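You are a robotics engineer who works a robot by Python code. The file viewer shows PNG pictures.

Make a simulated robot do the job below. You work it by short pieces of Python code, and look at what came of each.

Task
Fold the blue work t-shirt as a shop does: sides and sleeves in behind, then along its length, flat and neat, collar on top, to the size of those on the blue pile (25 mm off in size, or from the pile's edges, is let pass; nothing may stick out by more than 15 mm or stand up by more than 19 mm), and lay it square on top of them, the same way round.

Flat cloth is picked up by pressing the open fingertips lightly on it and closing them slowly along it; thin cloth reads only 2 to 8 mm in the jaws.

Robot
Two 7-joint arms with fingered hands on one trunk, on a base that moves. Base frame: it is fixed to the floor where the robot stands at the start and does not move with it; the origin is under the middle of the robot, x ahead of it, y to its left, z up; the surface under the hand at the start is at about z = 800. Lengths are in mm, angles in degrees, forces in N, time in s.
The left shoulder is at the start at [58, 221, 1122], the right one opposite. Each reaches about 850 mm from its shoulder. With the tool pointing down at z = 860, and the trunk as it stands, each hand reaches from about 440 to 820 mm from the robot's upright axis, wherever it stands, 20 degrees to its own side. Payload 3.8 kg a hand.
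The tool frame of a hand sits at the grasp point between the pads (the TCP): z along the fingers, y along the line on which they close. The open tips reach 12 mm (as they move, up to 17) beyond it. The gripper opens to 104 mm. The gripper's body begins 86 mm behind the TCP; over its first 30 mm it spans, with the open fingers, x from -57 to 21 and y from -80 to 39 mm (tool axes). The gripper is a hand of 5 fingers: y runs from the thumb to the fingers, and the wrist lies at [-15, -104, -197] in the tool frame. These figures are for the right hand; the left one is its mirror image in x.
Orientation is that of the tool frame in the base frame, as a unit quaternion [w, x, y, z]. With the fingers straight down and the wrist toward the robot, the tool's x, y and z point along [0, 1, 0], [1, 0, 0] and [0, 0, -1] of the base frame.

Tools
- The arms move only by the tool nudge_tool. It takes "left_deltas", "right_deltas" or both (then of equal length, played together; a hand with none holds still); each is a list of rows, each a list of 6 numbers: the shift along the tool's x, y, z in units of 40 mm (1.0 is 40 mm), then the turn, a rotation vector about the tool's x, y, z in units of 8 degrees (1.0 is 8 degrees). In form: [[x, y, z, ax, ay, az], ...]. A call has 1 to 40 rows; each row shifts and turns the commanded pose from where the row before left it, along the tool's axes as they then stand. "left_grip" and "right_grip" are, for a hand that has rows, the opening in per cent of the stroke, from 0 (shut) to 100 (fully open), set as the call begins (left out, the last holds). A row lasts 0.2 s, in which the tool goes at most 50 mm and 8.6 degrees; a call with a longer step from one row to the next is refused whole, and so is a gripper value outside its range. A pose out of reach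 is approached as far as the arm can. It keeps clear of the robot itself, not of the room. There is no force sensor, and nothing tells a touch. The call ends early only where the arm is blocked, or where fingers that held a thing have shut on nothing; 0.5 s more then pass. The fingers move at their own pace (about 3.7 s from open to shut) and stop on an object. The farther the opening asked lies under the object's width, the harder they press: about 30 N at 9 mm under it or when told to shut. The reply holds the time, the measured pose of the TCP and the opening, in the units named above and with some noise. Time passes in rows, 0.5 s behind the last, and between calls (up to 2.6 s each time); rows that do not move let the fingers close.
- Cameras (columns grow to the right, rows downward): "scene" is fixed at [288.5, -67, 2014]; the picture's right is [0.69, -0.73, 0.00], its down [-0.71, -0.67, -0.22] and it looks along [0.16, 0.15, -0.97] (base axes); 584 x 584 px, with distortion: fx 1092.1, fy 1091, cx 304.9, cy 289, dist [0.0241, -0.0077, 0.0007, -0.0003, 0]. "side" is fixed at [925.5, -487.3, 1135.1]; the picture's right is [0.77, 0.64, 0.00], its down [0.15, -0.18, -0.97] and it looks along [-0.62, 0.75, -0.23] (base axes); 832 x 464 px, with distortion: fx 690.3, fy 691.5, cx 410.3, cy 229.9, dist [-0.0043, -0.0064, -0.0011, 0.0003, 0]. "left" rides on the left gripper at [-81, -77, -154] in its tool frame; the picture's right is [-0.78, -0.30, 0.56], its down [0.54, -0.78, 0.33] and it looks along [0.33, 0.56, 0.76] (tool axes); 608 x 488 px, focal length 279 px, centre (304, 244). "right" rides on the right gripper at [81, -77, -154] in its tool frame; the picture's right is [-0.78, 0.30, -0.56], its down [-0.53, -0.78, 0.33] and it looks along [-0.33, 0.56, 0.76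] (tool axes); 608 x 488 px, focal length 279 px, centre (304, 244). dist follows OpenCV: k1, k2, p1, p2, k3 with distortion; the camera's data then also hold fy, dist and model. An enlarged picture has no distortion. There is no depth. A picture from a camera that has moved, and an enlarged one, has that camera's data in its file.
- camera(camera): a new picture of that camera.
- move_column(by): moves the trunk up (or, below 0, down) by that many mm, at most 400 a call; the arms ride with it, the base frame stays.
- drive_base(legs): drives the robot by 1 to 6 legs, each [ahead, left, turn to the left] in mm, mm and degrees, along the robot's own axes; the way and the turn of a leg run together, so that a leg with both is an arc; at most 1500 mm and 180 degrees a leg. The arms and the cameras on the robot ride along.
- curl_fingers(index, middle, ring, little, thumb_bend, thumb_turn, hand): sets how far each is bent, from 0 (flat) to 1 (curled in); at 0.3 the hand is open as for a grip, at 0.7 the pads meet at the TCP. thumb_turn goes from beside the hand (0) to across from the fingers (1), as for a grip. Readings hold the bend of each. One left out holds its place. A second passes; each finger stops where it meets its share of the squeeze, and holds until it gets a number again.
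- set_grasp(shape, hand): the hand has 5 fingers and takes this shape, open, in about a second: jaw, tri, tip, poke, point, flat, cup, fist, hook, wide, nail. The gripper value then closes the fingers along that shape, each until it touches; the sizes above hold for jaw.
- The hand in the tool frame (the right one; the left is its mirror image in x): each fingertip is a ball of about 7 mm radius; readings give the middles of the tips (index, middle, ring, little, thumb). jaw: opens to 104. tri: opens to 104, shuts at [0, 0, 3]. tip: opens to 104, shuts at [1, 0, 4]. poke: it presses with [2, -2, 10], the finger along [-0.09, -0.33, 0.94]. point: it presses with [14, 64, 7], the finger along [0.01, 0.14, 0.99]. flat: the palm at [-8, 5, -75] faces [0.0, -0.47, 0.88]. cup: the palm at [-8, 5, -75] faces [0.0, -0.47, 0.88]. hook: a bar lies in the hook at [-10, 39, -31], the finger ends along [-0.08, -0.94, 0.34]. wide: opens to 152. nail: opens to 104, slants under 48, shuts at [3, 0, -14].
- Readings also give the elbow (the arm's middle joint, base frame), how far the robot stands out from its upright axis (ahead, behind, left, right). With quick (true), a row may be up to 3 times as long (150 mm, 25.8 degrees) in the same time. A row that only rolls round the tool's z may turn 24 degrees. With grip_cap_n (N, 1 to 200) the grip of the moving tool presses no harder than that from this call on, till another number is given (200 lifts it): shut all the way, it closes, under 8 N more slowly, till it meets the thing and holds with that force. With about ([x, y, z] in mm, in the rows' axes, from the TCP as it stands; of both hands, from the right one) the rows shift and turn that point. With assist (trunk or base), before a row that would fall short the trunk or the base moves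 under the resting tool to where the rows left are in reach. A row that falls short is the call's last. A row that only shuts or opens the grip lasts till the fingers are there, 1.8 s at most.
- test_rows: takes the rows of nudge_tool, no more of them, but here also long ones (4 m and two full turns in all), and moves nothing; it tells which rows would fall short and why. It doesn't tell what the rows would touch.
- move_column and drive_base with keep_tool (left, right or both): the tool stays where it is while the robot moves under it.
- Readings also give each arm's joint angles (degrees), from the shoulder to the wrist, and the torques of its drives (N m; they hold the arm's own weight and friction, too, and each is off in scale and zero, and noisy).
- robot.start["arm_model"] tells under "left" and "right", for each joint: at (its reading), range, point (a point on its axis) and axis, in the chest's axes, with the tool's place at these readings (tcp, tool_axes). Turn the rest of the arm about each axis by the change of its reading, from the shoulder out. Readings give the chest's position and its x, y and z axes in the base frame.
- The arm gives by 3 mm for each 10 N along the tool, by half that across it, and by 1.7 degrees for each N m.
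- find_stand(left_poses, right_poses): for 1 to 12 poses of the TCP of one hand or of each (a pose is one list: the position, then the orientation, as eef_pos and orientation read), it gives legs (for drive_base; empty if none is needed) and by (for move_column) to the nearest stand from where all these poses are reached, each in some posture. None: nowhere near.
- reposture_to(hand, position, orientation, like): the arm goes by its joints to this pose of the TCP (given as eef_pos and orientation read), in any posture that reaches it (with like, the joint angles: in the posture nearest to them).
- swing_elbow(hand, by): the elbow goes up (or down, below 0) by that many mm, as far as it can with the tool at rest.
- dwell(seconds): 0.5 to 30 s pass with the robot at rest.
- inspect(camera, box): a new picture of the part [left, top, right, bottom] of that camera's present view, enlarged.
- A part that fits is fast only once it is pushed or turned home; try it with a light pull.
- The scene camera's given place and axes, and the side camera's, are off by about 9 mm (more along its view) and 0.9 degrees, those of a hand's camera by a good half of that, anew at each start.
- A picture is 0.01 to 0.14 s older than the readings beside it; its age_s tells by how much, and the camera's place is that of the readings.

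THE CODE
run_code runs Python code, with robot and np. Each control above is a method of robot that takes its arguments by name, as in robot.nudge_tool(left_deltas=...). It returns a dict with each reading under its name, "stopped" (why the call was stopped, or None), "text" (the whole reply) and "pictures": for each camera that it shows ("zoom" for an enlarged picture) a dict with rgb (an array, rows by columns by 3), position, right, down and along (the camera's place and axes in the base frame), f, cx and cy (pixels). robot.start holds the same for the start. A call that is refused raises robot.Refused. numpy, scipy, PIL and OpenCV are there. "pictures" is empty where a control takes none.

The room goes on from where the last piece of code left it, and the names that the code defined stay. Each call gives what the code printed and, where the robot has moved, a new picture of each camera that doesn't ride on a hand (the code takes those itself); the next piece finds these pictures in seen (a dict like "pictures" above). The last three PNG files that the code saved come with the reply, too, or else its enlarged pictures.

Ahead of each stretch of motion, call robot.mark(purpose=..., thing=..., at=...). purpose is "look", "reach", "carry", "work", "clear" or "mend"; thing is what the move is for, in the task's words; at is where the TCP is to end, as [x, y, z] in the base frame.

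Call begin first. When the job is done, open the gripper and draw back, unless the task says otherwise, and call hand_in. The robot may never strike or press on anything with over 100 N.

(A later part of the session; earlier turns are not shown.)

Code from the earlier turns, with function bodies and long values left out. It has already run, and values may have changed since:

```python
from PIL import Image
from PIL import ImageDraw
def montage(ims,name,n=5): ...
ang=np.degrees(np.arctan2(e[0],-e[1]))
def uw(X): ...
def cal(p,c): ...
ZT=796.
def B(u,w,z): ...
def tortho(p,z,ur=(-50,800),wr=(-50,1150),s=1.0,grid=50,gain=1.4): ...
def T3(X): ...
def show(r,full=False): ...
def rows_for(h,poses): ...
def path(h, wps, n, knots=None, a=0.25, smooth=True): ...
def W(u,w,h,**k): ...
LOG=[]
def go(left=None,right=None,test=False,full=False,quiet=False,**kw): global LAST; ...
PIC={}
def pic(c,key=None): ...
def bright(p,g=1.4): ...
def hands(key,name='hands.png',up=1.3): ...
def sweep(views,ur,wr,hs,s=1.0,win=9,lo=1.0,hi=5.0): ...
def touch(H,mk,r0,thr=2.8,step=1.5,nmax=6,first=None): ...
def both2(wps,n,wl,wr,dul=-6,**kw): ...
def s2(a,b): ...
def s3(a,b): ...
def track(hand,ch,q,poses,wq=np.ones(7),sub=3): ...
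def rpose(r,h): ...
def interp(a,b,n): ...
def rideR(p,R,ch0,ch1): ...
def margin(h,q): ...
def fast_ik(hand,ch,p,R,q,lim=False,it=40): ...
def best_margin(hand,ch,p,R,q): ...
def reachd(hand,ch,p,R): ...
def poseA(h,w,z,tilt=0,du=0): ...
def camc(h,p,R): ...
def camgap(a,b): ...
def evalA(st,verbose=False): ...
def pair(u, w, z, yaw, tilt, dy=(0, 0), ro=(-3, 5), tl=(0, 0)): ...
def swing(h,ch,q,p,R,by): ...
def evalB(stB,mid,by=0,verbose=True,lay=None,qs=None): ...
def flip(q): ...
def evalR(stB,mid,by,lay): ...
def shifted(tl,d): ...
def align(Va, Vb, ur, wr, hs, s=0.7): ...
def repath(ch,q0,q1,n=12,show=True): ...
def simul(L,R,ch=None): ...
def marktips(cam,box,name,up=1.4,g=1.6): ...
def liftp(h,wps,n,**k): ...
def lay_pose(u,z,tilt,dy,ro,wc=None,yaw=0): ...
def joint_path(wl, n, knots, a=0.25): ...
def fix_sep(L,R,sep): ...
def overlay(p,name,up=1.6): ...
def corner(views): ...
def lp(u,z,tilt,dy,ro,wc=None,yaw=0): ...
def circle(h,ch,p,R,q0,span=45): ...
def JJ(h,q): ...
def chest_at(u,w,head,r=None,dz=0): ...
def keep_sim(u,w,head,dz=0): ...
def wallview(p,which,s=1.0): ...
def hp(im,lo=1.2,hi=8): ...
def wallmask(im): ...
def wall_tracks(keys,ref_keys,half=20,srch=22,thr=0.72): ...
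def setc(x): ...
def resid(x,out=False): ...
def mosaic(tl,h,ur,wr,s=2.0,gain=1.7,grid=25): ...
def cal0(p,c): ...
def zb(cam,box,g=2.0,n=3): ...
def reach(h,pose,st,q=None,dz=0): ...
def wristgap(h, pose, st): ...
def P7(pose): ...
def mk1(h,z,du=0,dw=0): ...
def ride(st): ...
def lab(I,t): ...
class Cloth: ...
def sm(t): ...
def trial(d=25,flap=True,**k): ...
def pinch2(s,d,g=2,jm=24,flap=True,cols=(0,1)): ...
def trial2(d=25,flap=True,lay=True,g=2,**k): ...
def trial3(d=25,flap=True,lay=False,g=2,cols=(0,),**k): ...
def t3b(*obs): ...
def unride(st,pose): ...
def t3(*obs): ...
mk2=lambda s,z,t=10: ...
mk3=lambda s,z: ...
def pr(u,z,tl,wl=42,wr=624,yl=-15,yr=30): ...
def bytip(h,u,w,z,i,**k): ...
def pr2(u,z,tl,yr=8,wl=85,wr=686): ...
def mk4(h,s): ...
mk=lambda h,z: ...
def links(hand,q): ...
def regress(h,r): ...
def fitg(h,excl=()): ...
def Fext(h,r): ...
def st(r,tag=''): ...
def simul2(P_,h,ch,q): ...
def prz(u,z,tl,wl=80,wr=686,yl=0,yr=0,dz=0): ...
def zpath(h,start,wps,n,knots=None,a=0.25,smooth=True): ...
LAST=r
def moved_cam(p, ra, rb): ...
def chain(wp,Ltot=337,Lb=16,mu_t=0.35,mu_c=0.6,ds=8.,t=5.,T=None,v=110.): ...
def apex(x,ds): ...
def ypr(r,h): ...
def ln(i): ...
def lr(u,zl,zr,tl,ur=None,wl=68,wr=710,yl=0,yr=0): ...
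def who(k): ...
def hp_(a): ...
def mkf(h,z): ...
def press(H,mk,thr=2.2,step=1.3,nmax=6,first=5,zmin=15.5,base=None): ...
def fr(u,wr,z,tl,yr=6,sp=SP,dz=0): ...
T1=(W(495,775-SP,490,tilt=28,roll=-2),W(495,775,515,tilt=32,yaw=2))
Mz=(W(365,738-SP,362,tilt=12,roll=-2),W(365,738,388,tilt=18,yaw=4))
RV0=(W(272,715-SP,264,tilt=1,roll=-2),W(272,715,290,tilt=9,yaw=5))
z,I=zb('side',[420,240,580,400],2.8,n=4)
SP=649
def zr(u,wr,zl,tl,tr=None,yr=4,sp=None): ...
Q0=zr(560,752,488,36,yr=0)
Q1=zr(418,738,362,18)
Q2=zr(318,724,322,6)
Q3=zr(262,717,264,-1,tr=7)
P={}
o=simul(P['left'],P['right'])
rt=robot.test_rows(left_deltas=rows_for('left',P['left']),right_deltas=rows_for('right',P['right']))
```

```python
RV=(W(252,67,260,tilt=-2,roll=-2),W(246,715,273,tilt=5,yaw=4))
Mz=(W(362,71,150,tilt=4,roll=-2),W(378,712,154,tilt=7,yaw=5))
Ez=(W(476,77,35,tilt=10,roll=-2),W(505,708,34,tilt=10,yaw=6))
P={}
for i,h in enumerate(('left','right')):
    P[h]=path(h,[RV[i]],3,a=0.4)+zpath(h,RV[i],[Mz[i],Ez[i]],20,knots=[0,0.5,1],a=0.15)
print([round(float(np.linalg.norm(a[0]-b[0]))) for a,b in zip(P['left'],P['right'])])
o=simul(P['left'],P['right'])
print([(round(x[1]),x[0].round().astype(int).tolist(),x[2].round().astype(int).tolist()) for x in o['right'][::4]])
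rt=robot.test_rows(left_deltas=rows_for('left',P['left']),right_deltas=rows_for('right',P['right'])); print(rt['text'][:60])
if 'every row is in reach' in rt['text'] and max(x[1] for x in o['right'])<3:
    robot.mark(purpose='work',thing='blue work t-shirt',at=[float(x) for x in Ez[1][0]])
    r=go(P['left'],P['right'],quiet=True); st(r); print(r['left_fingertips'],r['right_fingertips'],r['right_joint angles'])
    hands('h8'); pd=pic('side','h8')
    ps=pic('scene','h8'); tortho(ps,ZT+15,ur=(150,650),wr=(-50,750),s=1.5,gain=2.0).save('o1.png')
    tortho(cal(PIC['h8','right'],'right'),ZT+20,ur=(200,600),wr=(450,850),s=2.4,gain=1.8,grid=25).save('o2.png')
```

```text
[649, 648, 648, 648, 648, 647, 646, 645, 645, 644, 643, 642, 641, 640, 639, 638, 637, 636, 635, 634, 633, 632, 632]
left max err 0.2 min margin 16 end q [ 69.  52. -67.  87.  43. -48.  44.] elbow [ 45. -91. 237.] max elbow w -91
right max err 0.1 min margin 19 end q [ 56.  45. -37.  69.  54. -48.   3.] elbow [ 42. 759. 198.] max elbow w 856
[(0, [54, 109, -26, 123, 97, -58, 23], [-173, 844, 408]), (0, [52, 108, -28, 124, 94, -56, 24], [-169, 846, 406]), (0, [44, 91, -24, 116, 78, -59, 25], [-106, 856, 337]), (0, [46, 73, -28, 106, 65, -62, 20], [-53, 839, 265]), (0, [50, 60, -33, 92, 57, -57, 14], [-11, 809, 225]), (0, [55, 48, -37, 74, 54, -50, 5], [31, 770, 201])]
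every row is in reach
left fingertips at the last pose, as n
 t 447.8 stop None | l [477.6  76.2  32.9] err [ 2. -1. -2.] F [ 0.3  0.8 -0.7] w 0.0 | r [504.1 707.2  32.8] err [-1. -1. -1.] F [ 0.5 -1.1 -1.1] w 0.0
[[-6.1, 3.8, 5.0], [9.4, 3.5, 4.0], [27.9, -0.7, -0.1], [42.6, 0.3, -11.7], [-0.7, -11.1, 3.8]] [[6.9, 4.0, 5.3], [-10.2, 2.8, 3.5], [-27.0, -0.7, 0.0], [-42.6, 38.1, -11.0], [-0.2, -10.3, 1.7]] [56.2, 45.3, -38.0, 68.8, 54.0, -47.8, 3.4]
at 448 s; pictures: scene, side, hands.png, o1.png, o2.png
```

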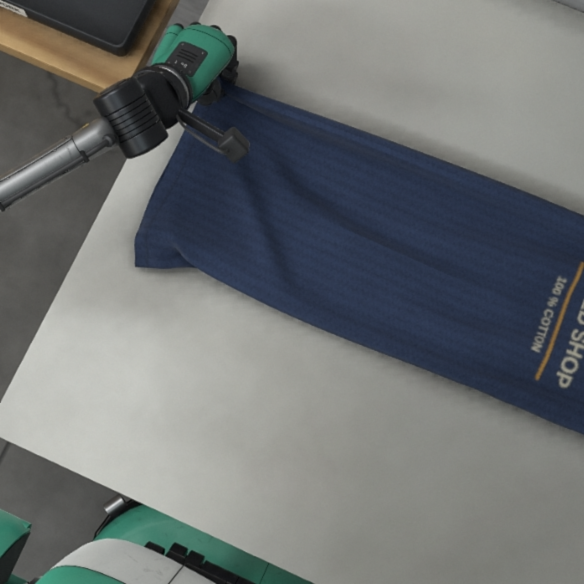

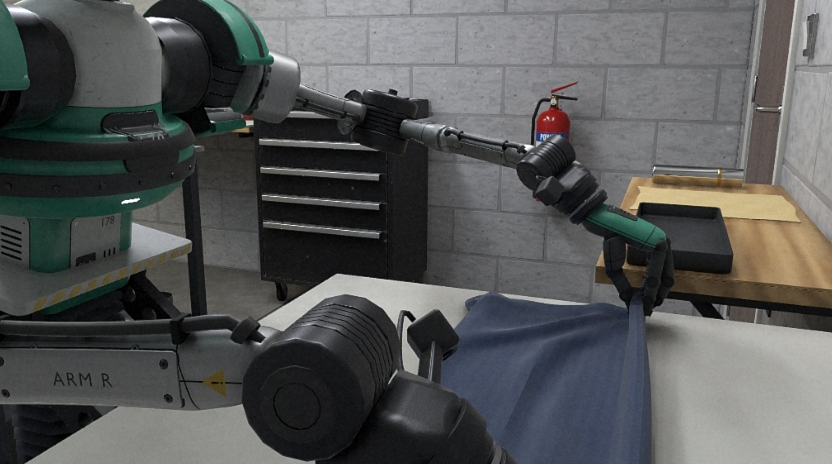

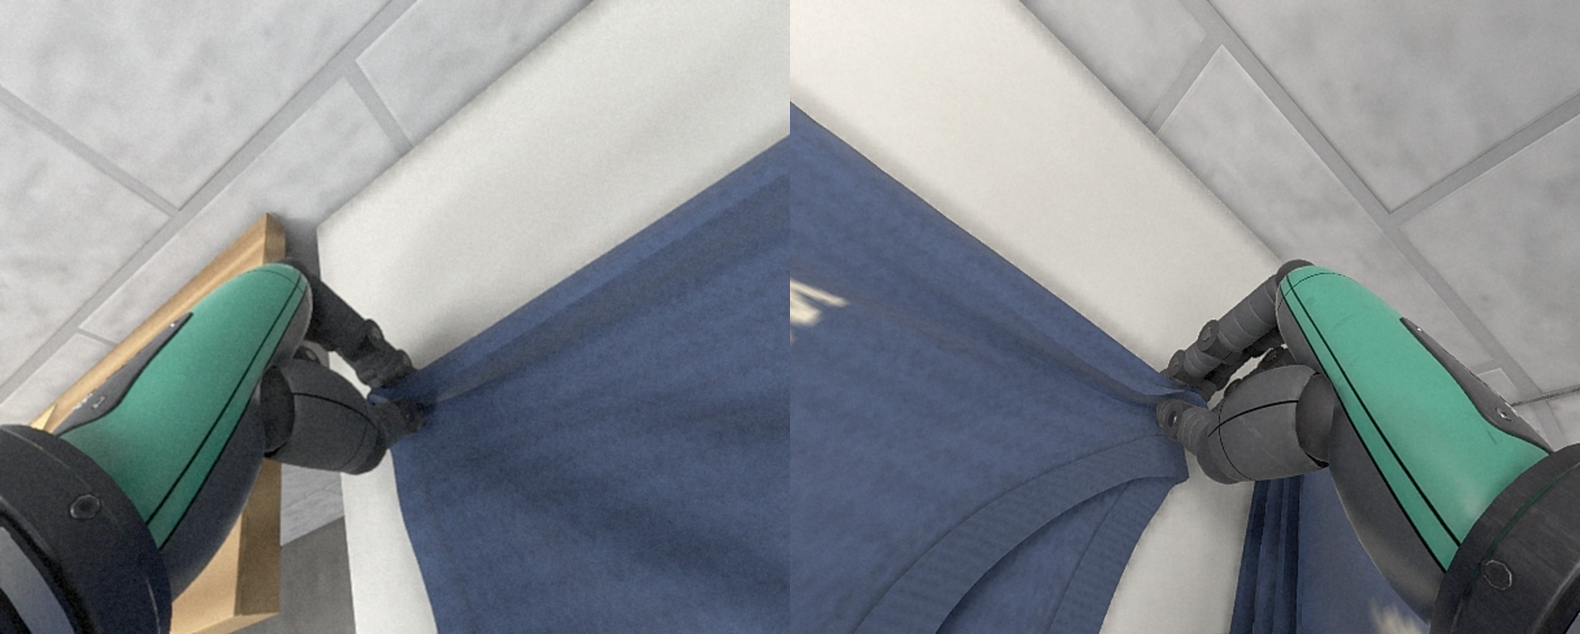

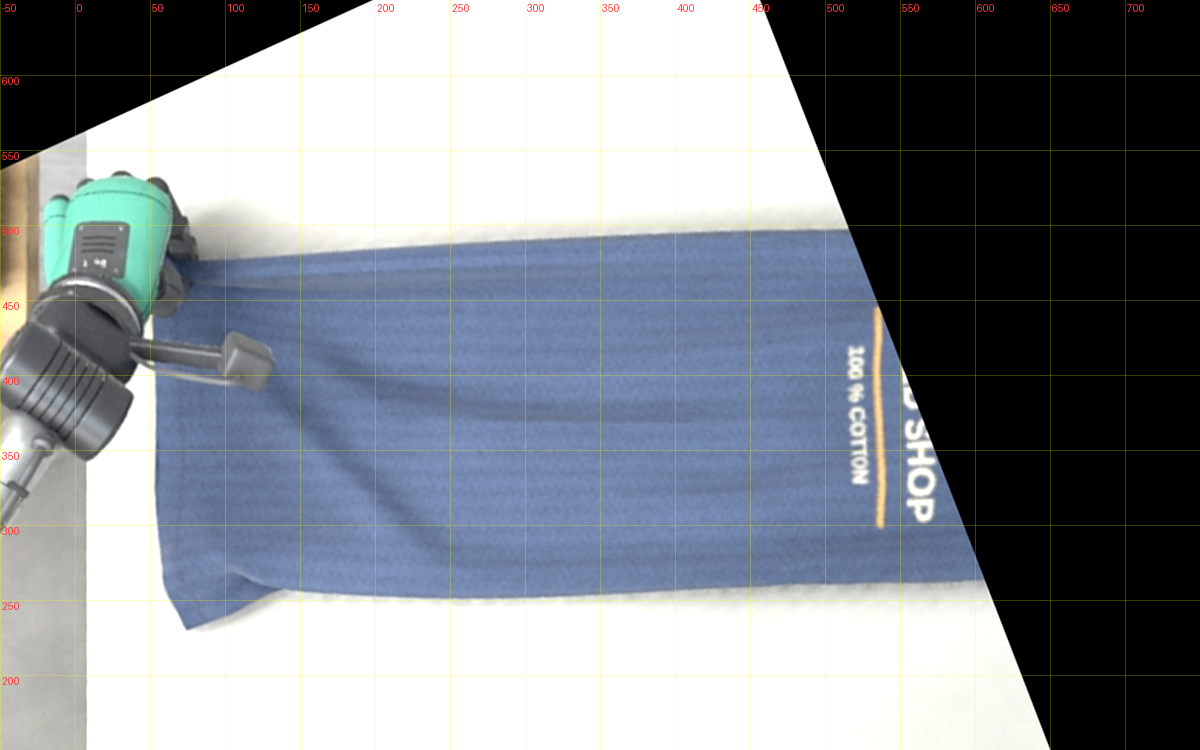

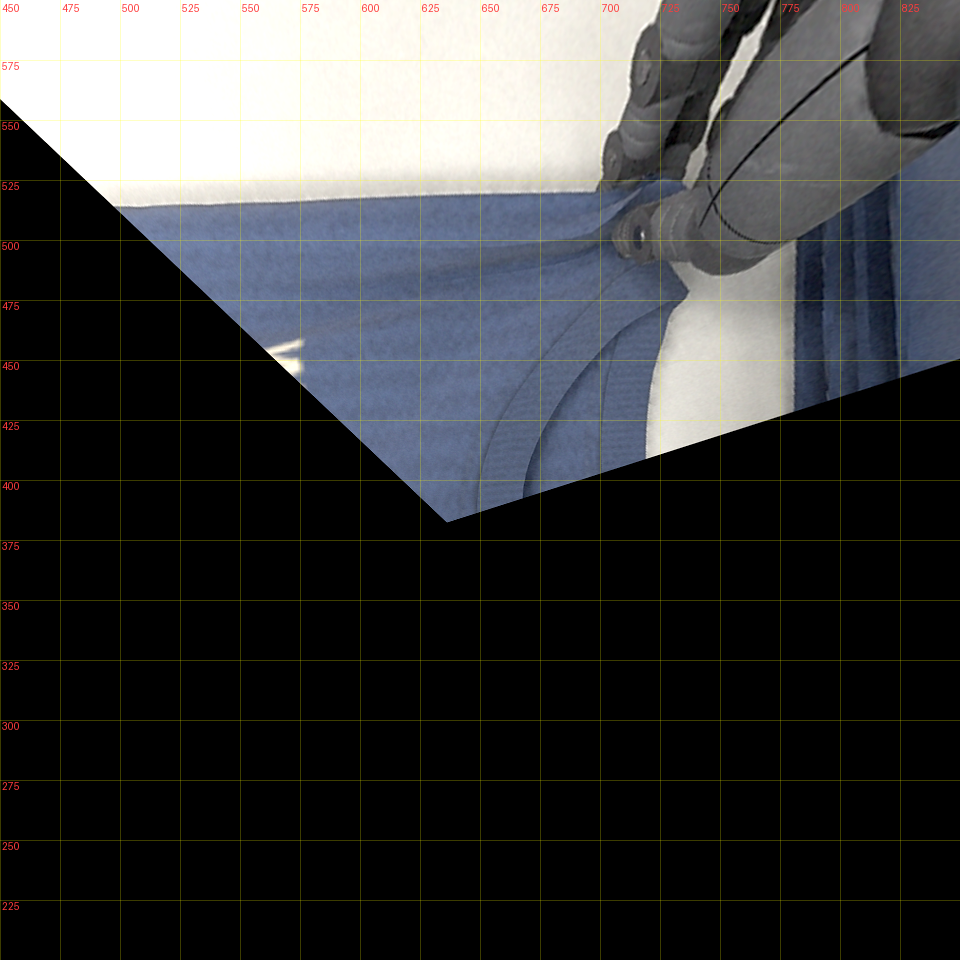

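```python
Mb=(W(365,71,160,tilt=4,roll=-2),W(378,712,165,tilt=7,yaw=5))
RV=(W(270,67,280,tilt=-1,roll=-2),W(264,715,291,tilt=5,yaw=4))
Mz=(W(392,70,160,tilt=4,roll=-2),W(404,712,164,tilt=7,yaw=5))
Ez=(W(516,76,35,tilt=10,roll=-2),W(540,708,34,tilt=10,yaw=6))
P={}
for i,h in enumerate(('left','right')):
    P[h]=path(h,[Mb[i],RV[i]],17,knots=[0,0.5,1],a=0.2)+zpath(h,RV[i],[Mz[i],Ez[i]],21,knots=[0,0.5,1],a=0.18)
print([round(float(np.linalg.norm(a[0]-b[0]))) for a,b in zip(P['left'],P['right'])])
o=simul(P['left'],P['right'])
print([(round(x[1]),x[0].round().astype(int).tolist(),x[2].round().astype(int).tolist()) for x in o['right'][::4]])
rt=robot.test_rows(left_deltas=rows_for('left',P['left']),right_deltas=rows_for('right',P['right'])); print(rt['text'][:60])
if 'every row is in reach' in rt['text'] and max(x[1] for x in o['right'])<3:
    robot.mark(purpose='mend',thing='blue work t-shirt',at=[float(x) for x in Ez[1][0]])
    r=go(P['left'],P['right'],quiet=True); st(r); print(r['left_fingertips'],r['right_fingertips'],r['right_joint angles'])
    hands('h9'); pd=pic('side','h9')
    ps=pic('scene','h9'); tortho(ps,ZT+15,ur=(150,650),wr=(-50,750),s=1.5,gain=2.0).save('o1.png')
```

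```text
[632, 633, 634, 636, 637, 638, 639, 641, 642, 643, 644, 645, 646, 647, 647, 648, 648, 648, 648, 647, 647, 646, 646, 645, 644, 643, 643, 642, 641, 640, 639, 638, 637, 636, 634, 633, 633, 632]
left max err 0.3 min margin 20 end q [ 73.  45. -68.  74.  47. -45.  38.] elbow [ 73. -64. 238.] max elbow w -64
right max err 0.3 min margin 23 end q [ 63.  37. -36.  54.  54. -47.  -5.] elbow [ 76. 726. 204.] max elbow w 856
[(0, [56, 46, -38, 70, 54, -49, 4], [38, 763, 200]), (0, [51, 60, -33, 91, 57, -57, 14], [-10, 809, 226]), (0, [47, 74, -27, 107, 67, -64, 21], [-57, 842, 275]), (0, [46, 92, -21, 117, 82, -64, 25], [-113, 856, 348]), (0, [52, 104, -21, 121, 94, -64, 24], [-153, 851, 392]), (0, [45, 91, -17, 116, 82, -67, 24], [-108, 856, 343]), (0, [48, 72, -22, 107, 67, -70, 20], [-51, 839, 271]), (0, [52, 60, -29, 94, 59, -65, 14], [-8, 811, 233]), (0, [57, 49, -34, 77, 54, -57, 6], [32, 773, 209]), (0, [62, 38, -36, 56, 54, -48, -5], [73, 729, 204])]
every row is in reach
left fingertips at the last pose, as n
 t 455.9 stop None | l [517.8  75.4  33.4] err [ 2. -1. -2.] F [-0.6  0.7 -0.2] w 0.0 | r [538.7 706.8  32. ] err [-1. -1. -2.] F [ 0.2 -0.9 -0.9] w 0.0
[[-6.1, 3.8, 5.0], [9.4, 3.5, 4.0], [27.9, -0.7, -0.1], [42.6, 0.3, -11.7], [-0.7, -11.1, 3.8]] [[6.9, 4.0, 5.3], [-10.2, 2.8, 3.5], [-27.0, -0.7, 0.0], [-42.6, 38.1, -11.0], [-0.2, -10.3, 1.7]] [62.3, 37.1, -36.1, 55.4, 53.2, -47.5, -4.6]
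at 456 s; pictures: scene, side, hands.png, o1.png
```

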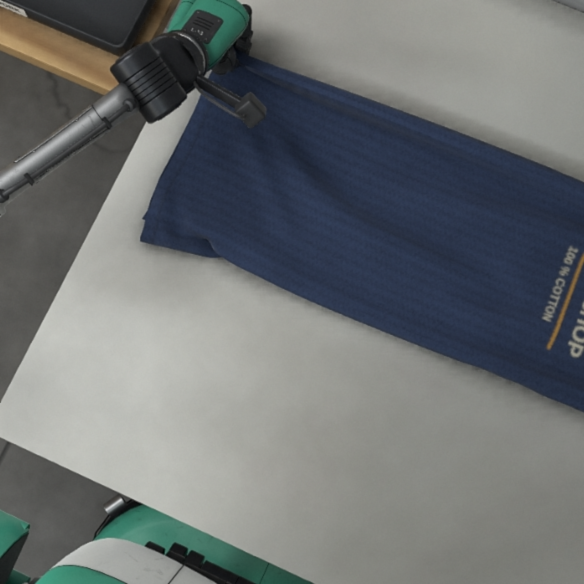

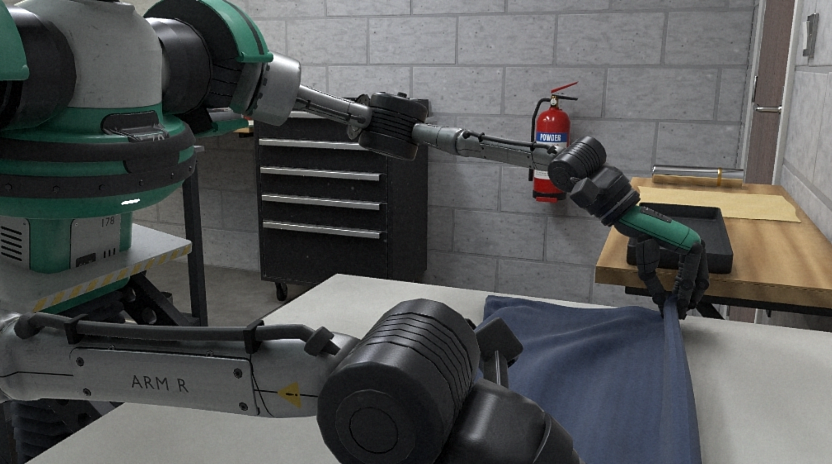

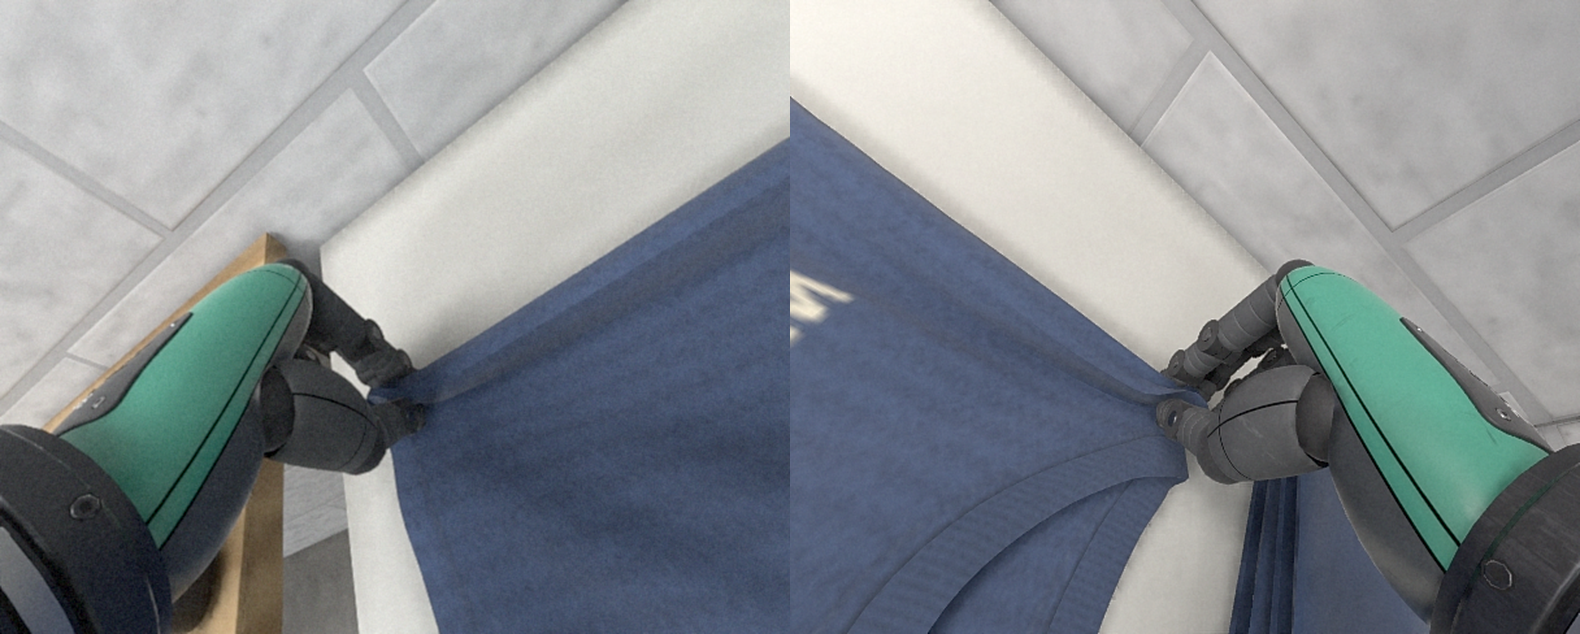

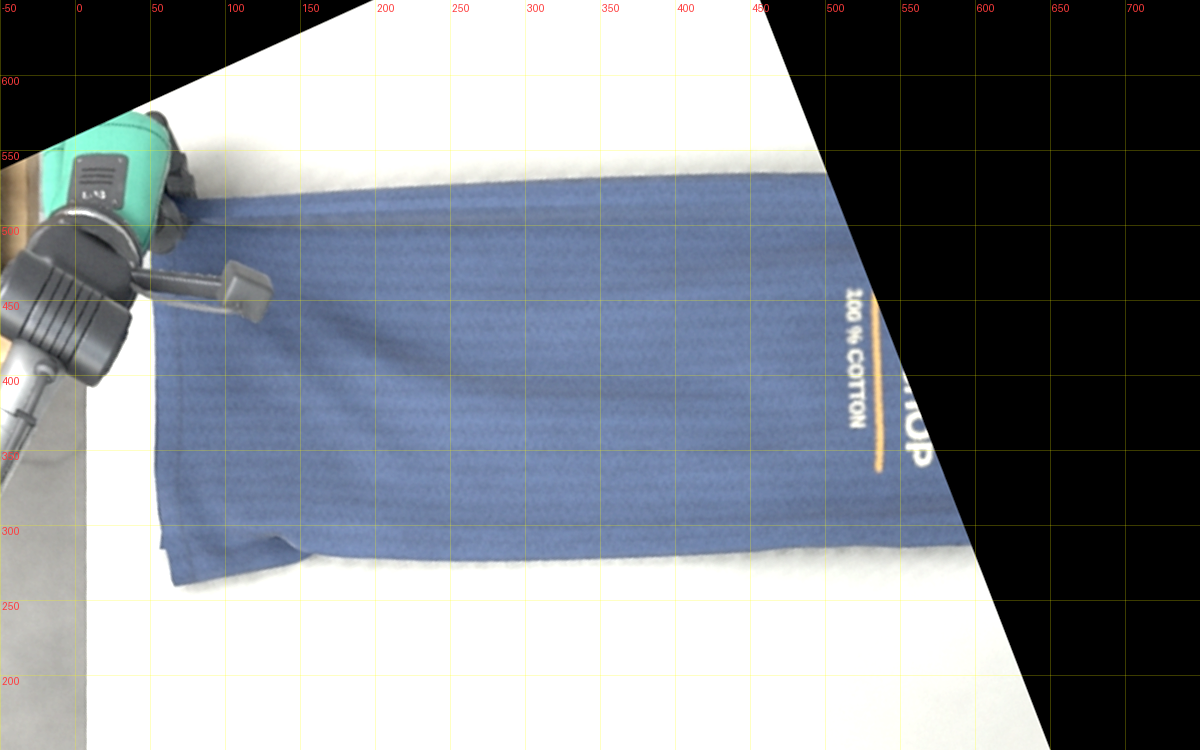

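```python
show(LAST,True)
z,I=zb('scene',[120,170,260,310],2.8,n=5); I.resize((1100,1100),Image.LANCZOS).save('z1.png'); PIC['h9z','scene']=z
z,I=zb('side',[450,270,580,350],2.8,n=5); I.resize((1400,780),Image.LANCZOS).save('z2.png'); PIC['h9z','side']=z
```

```text
t 455.9 stopped None base [-188.5  342.1] -0.1 chest z 1132.0
left [517.8  75.4  33.4] w=0.0 elbow [ 75. -63. 237.] err [ 1.8 -0.6 -1.6] rot [ 0.1  0.2 -0. ]
   q [72.6, 44.5, -68.1, 73.4, 46.7, -45.3, 37.2] tq [15.8, 3.71, 7.78, 2.32, -0.64, 0.74, -0.08] 
   tips [[-6.1, 3.8, 5.0], [9.4, 3.5, 4.0], [27.9, -0.7, -0.1], [42.6, 0.3, -11.7], [-0.7, -11.1, 3.8]] bend [0.69, 0.71, 0.72, 0.72, 0.68, 1.0]
right [538.7 706.8  32. ] w=0.0 elbow [ 74. 727. 202.] err [-1.3 -1.2 -2. ] rot [-0.1 -0.2  0.1]
   q [62.3, 37.1, -36.1, 55.4, 53.2, -47.5, -4.6] tq [15.47, 4.75, 6.14, 4.98, -0.24, 0.8, 0.04] 
   tips [[6.9, 4.0, 5.3], [-10.2, 2.8, 3.5], [-27.0, -0.7, 0.0], [-42.6, 38.1, -11.0], [-0.2, -10.3, 1.7]] bend [0.68, 0.71, 0.72, 0.48, 0.67, 1.0]
at 456 s; pictures: z1.png, z2.png
```

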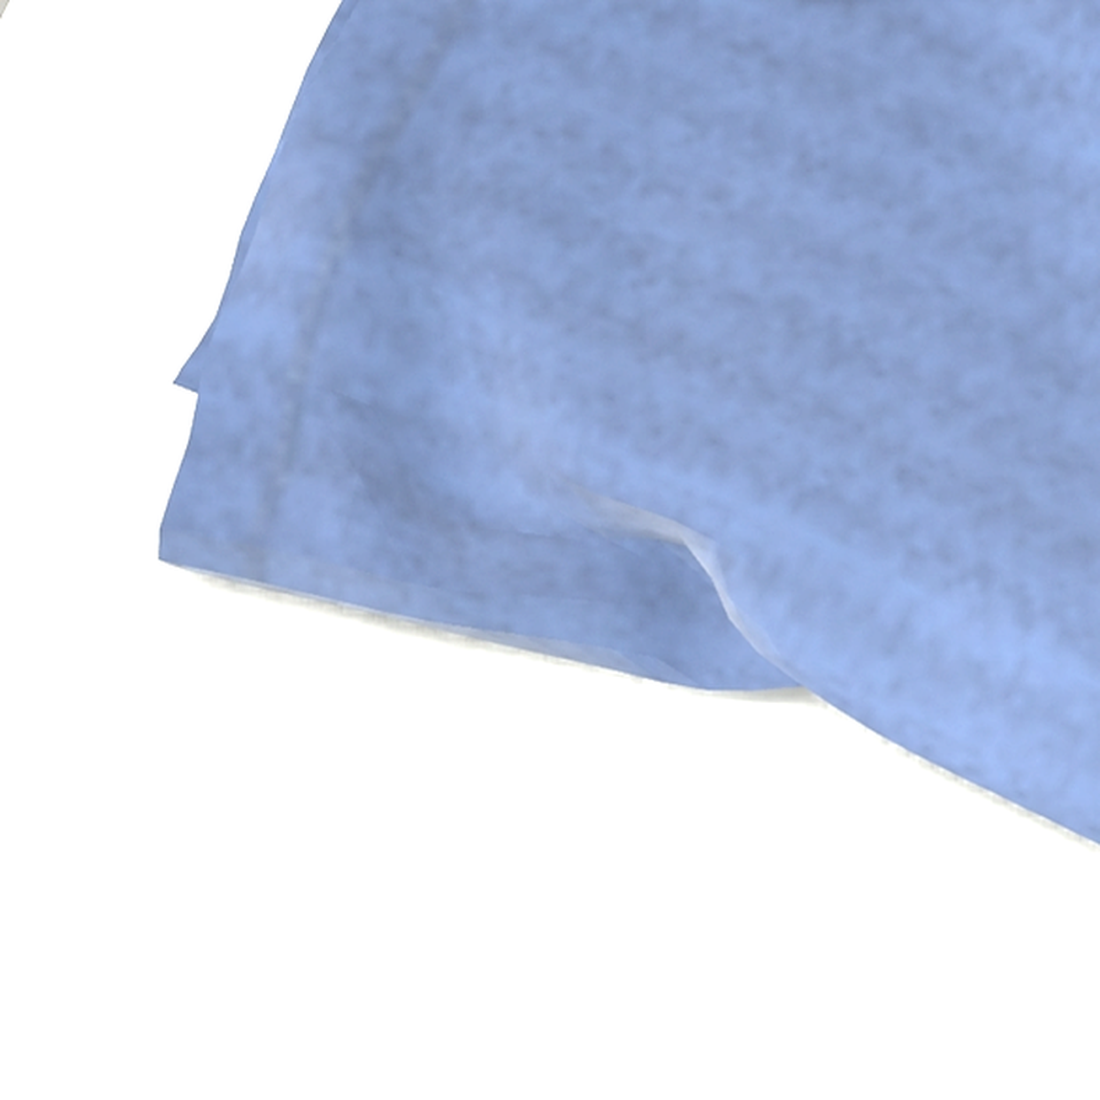

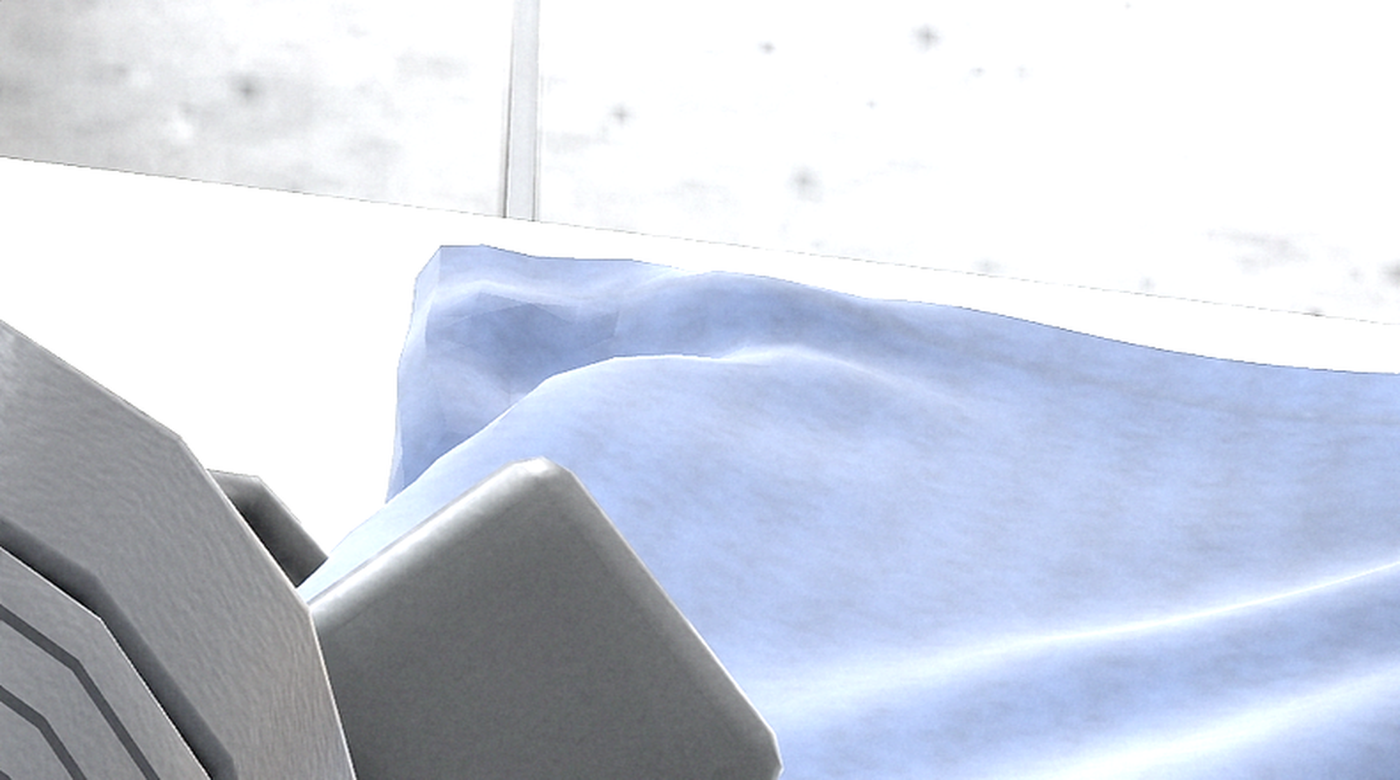

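```python
robot.mark(purpose='clear',thing='blue work t-shirt',at=[float(x) for x in B(545,700,ZT+120)])
L=path('left',[W(541,76,38,tilt=8,roll=-2),W(547,76,60,tilt=8,roll=-2),W(520,95,125,tilt=6,roll=-2,yaw=-8)],14,knots=[0,0.45,0.65,1],a=0.1)
R=path('right',[W(563,709,37,tilt=10,yaw=6),W(568,709,60,tilt=10,yaw=6),W(500,700,135,tilt=4,yaw=2)],14,knots=[0,0.45,0.65,1],a=0.1)
simul(L,R)
rt=robot.test_rows(left_deltas=rows_for('left',L),right_deltas=rows_for('right',R)); print(rt['text'][:60])
if 'every row is in reach' in rt['text']:
    r=go(L,R,left_grip=62,right_grip=62,quiet=True); st(r)
    hands('i1'); ps=pic('scene','i1'); tortho(ps,ZT+15,ur=(150,650),wr=(-50,750),s=1.5,gain=2.0).save('o1.png')
for i in range(30,47):
    r_=LOG[i]; print(ln(i),uw(r_['robot x, y, heading'][:2]).round(),round(r_['robot x, y, heading'][2]-ang),'\n      ',np.round(r_['left_joint angles']).astype(int).tolist(),np.round(r_['right_joint angles']).astype(int).tolist(),'elbows',T3(np.array(r_['left_elbow'])).round(),T3(np.array(r_['right_elbow'])).round())
```

```text
left max err 0.2 min margin 59 end q [ 82.  43. -65.  72.  62. -56.  20.] elbow [ 92. -56. 273.] max elbow w -36
right max err 0.3 min margin 39 end q [ 68.  44. -36.  71.  51. -68.   9.] elbow [ 68. 754. 234.] max elbow w 754
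every row is in reach
left fingertips at the last pose, as n
 t 459.4 stop None | l [522.2  93.9 122.9] err [ 2. -1. -2.] F [ 0.9 -0.2 -0.7] w 63.7 | r [499.1 700.  132.5] err [-1.  0. -2.] F [ 0.7  0.4 -0.4] w 65.1
30 74 |308,80,170 y-20 t0 w70 F1 |348,628,251 y0 t10 w68 F1 [-191.  350.] 0 
       [52, 73, -30, 121, 73, -73, 20] [90, 76, -62, 120, -115, 74, -135] elbows [ -43. -147.  269.] [-28. 846. 324.]
31 83 |515,349,55 y-89 t2 w70 F-0 |300,354,56 y-85 t4 w68 F-1 [-187.  289.] -25 
       [74, 29, -41, 45, 82, -80, -61] [94, -20, -97, 62, 62, -110, 141] elbows [235. 107. 233.] [ 65. 513. 295.]
32 85 |511,349,30 y-89 t2 w70 F-0 |301,354,30 y-85 t4 w68 F-1 [-187.  289.] -25 
       [71, 29, -41, 45, 82, -77, -62] [89, -21, -98, 60, 57, -109, 141] elbows [231. 104. 221.] [ 62. 506. 275.]
33 86 |511,349,22 y-89 t2 w70 F-0 |302,354,22 y-85 t4 w68 F-1 [-187.  289.] -25 
       [71, 28, -40, 45, 82, -77, -63] [87, -21, -97, 59, 54, -109, 140] elbows [231. 106. 217.] [ 60. 504. 266.]
34 87 |511,349,20 y-89 t2 w69 F1 |301,353,20 y-85 t4 w52 F2 [-187.  289.] -25 
       [71, 28, -40, 44, 82, -77, -63] [87, -21, -97, 59, 54, -109, 140] elbows [230. 106. 217.] [ 60. 504. 265.]
35 88 |510,349,20 y-89 t2 w69 F4 |301,353,20 y-85 t4 w46 F3 [-187.  289.] -25 
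       [71, 28, -40, 44, 82, -77, -64] [87, -21, -97, 59, 54, -109, 140] elbows [230. 106. 217.] [ 60. 504. 265.]
36 89 |511,349,20 y-89 t2 w69 F4 |301,353,20 y-85 t4 w44 F4 [-187.  289.] -25 
       [71, 28, -40, 44, 82, -76, -64] [87, -21, -97, 59, 54, -109, 140] elbows [230. 106. 217.] [ 60. 504. 265.]
37 90 |511,364,20 y-89 t2 w22 F3 |302,368,19 y-85 t4 w15 F4 [-187.  289.] -25 
       [72, 26, -41, 42, 82, -76, -64] [87, -18, -97, 62, 54, -109, 140] elbows [231. 120. 220.] [ 60. 519. 264.]
38 92 |511,369,21 y-89 t2 w6 F4 |301,373,20 y-85 t4 w4 F4 [-187.  289.] -25 
       [72, 25, -41, 41, 81, -76, -64] [87, -17, -97, 63, 54, -109, 140] elbows [232. 123. 222.] [ 60. 523. 264.]
39 96 |510,484,220 y-89 t26 w0 F-1 |296,489,219 y-85 t26 w1 F-1 [-187.  289.] -25 
       [83, 18, -30, 42, 90, -75, -57] [127, -11, -114, 78, 79, -116, 135] elbows [242. 160. 270.] [ 40. 547. 445.]
40 104 |517,645,411 y-36 t46 w0 F-0 |462,852,409 y-25 t46 w0 F-1 [-187.  289.] -25 
       [94, 3, -46, 57, 18, -46, 35] [130, 31, -121, 59, 52, -23, 69] elbows [222. 241. 316.] [-65. 731. 446.]
41 118 |480,806,216 y-14 t21 w0 F-0 |480,1026,216 y-8 t20 w0 F0 [-186.  641.] -10 
       [86, 13, -65, 79, 28, -70, 58] [61, 20, -13, 83, 17, -74, 7] elbows [196. 444. 271.] [  46. 1001.  177.]
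42 122 |400,805,147 y-13 t15 w0 F-0 |400,1025,148 y-7 t15 w0 F-0 [-186.  641.] -10 
       [78, 16, -68, 94, 26, -79, 67] [44, 20, -3, 101, 17, -82, 2] elbows [186. 424. 232.] [ -8. 992. 114.]
43 125 |312,805,80 y-13 t13 w0 F0 |312,1025,82 y-7 t11 w0 F-0 [-186.  641.] -10 
       [70, 19, -74, 107, 20, -84, 77] [24, 22, 3, 117, 19, -82, 3] elbows [168. 410. 191.] [-96. 995.  72.]
44 127 |298,808,73 y-13 t12 w0 F3 |298,1028,74 y-7 t10 w0 F0 [-186.  641.] -10 
       [70, 18, -75, 108, 20, -85, 79] [21, 23, 4, 118, 20, -83, 3] elbows [168. 412. 189.] [-108.  995.   69.]
45 129 |267,808,70 y-13 t8 w53 F1 |267,1029,71 y-7 t4 w52 F0 [-186.  641.] -10 
       [69, 16, -72, 108, 28, -91, 78] [22, 25, 4, 119, 23, -94, 3] elbows [166. 423. 186.] [-104. 1006.   75.]
46 132 |400,720,205 y-25 t6 w52 F0 |400,1007,207 y8 t10 w52 F-1 [-186.  641.] -10 
       [85, 24, -61, 96, 45, -89, 42] [60, 22, -11, 91, 27, -96, -9] elbows [194. 386. 271.] [  40. 1010.  176.]
at 459 s; pictures: scene, side, hands.png, o1.png
```

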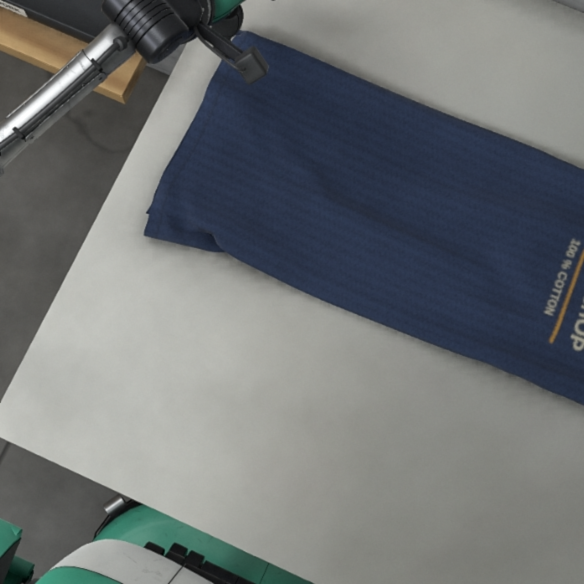

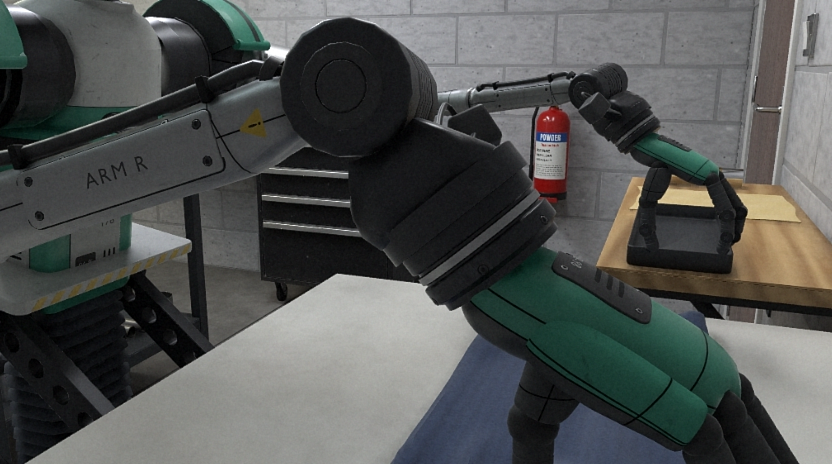

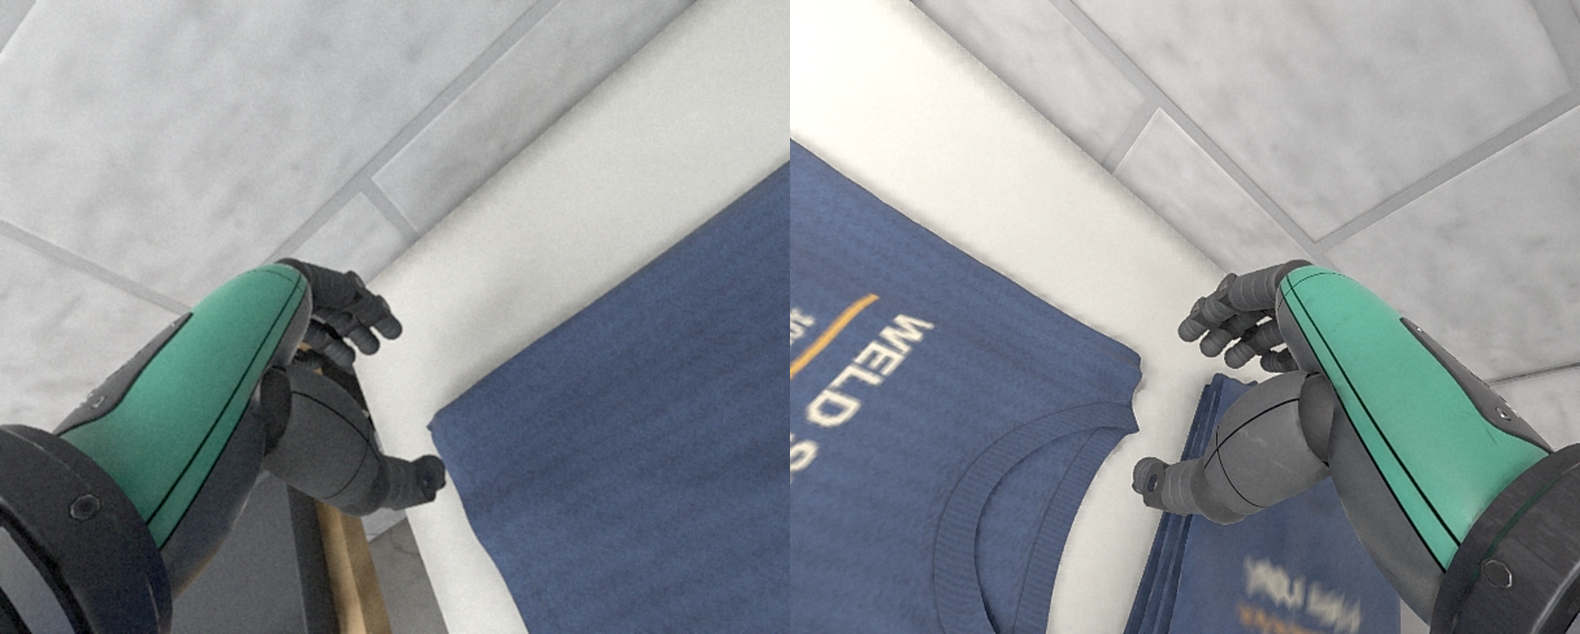

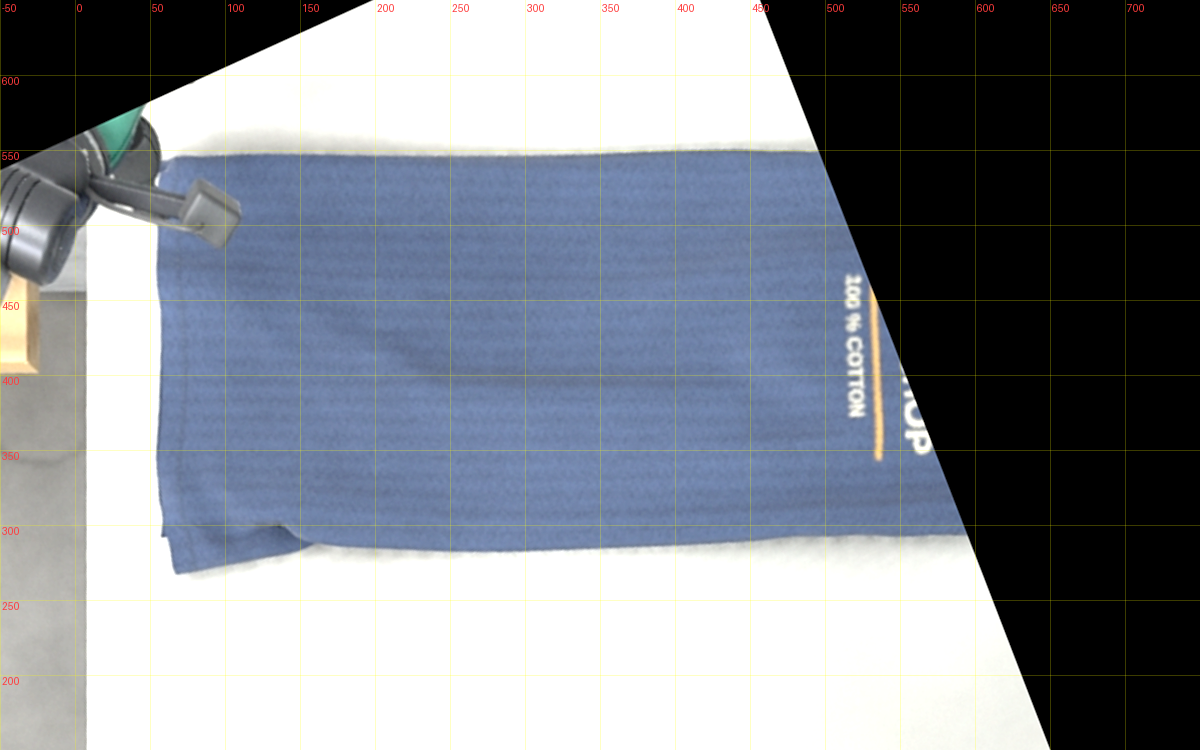

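```python
ims=[]
for k in ('v','x','y','z','z2','z3'):
    for h in ('left','right'):
        I=bright(PIC[k,h],1.6).resize((456,366)); ImageDraw.Draw(I).text((5,5),f'{k} {h}',fill=(255,0,0)); ims.append(I)
montage(ims,'m1.png',4)
ims=[]
for k in (('x','side'),('y','side'),('z','side'),('c10','left'),('c10','right'),('w','scene')):
    I=bright(PIC[k],2.0); I=I.resize((int(I.width*480/I.height),480)); ImageDraw.Draw(I).text((5,5),f'{k}',fill=(255,0,0)); J=Image.new('RGB',(860,480)); J.paste(I,(0,0)); ims.append(J)
montage(ims,'m2.png',2)
```

```text
at 459 s; pictures: m1.png, m2.png
```

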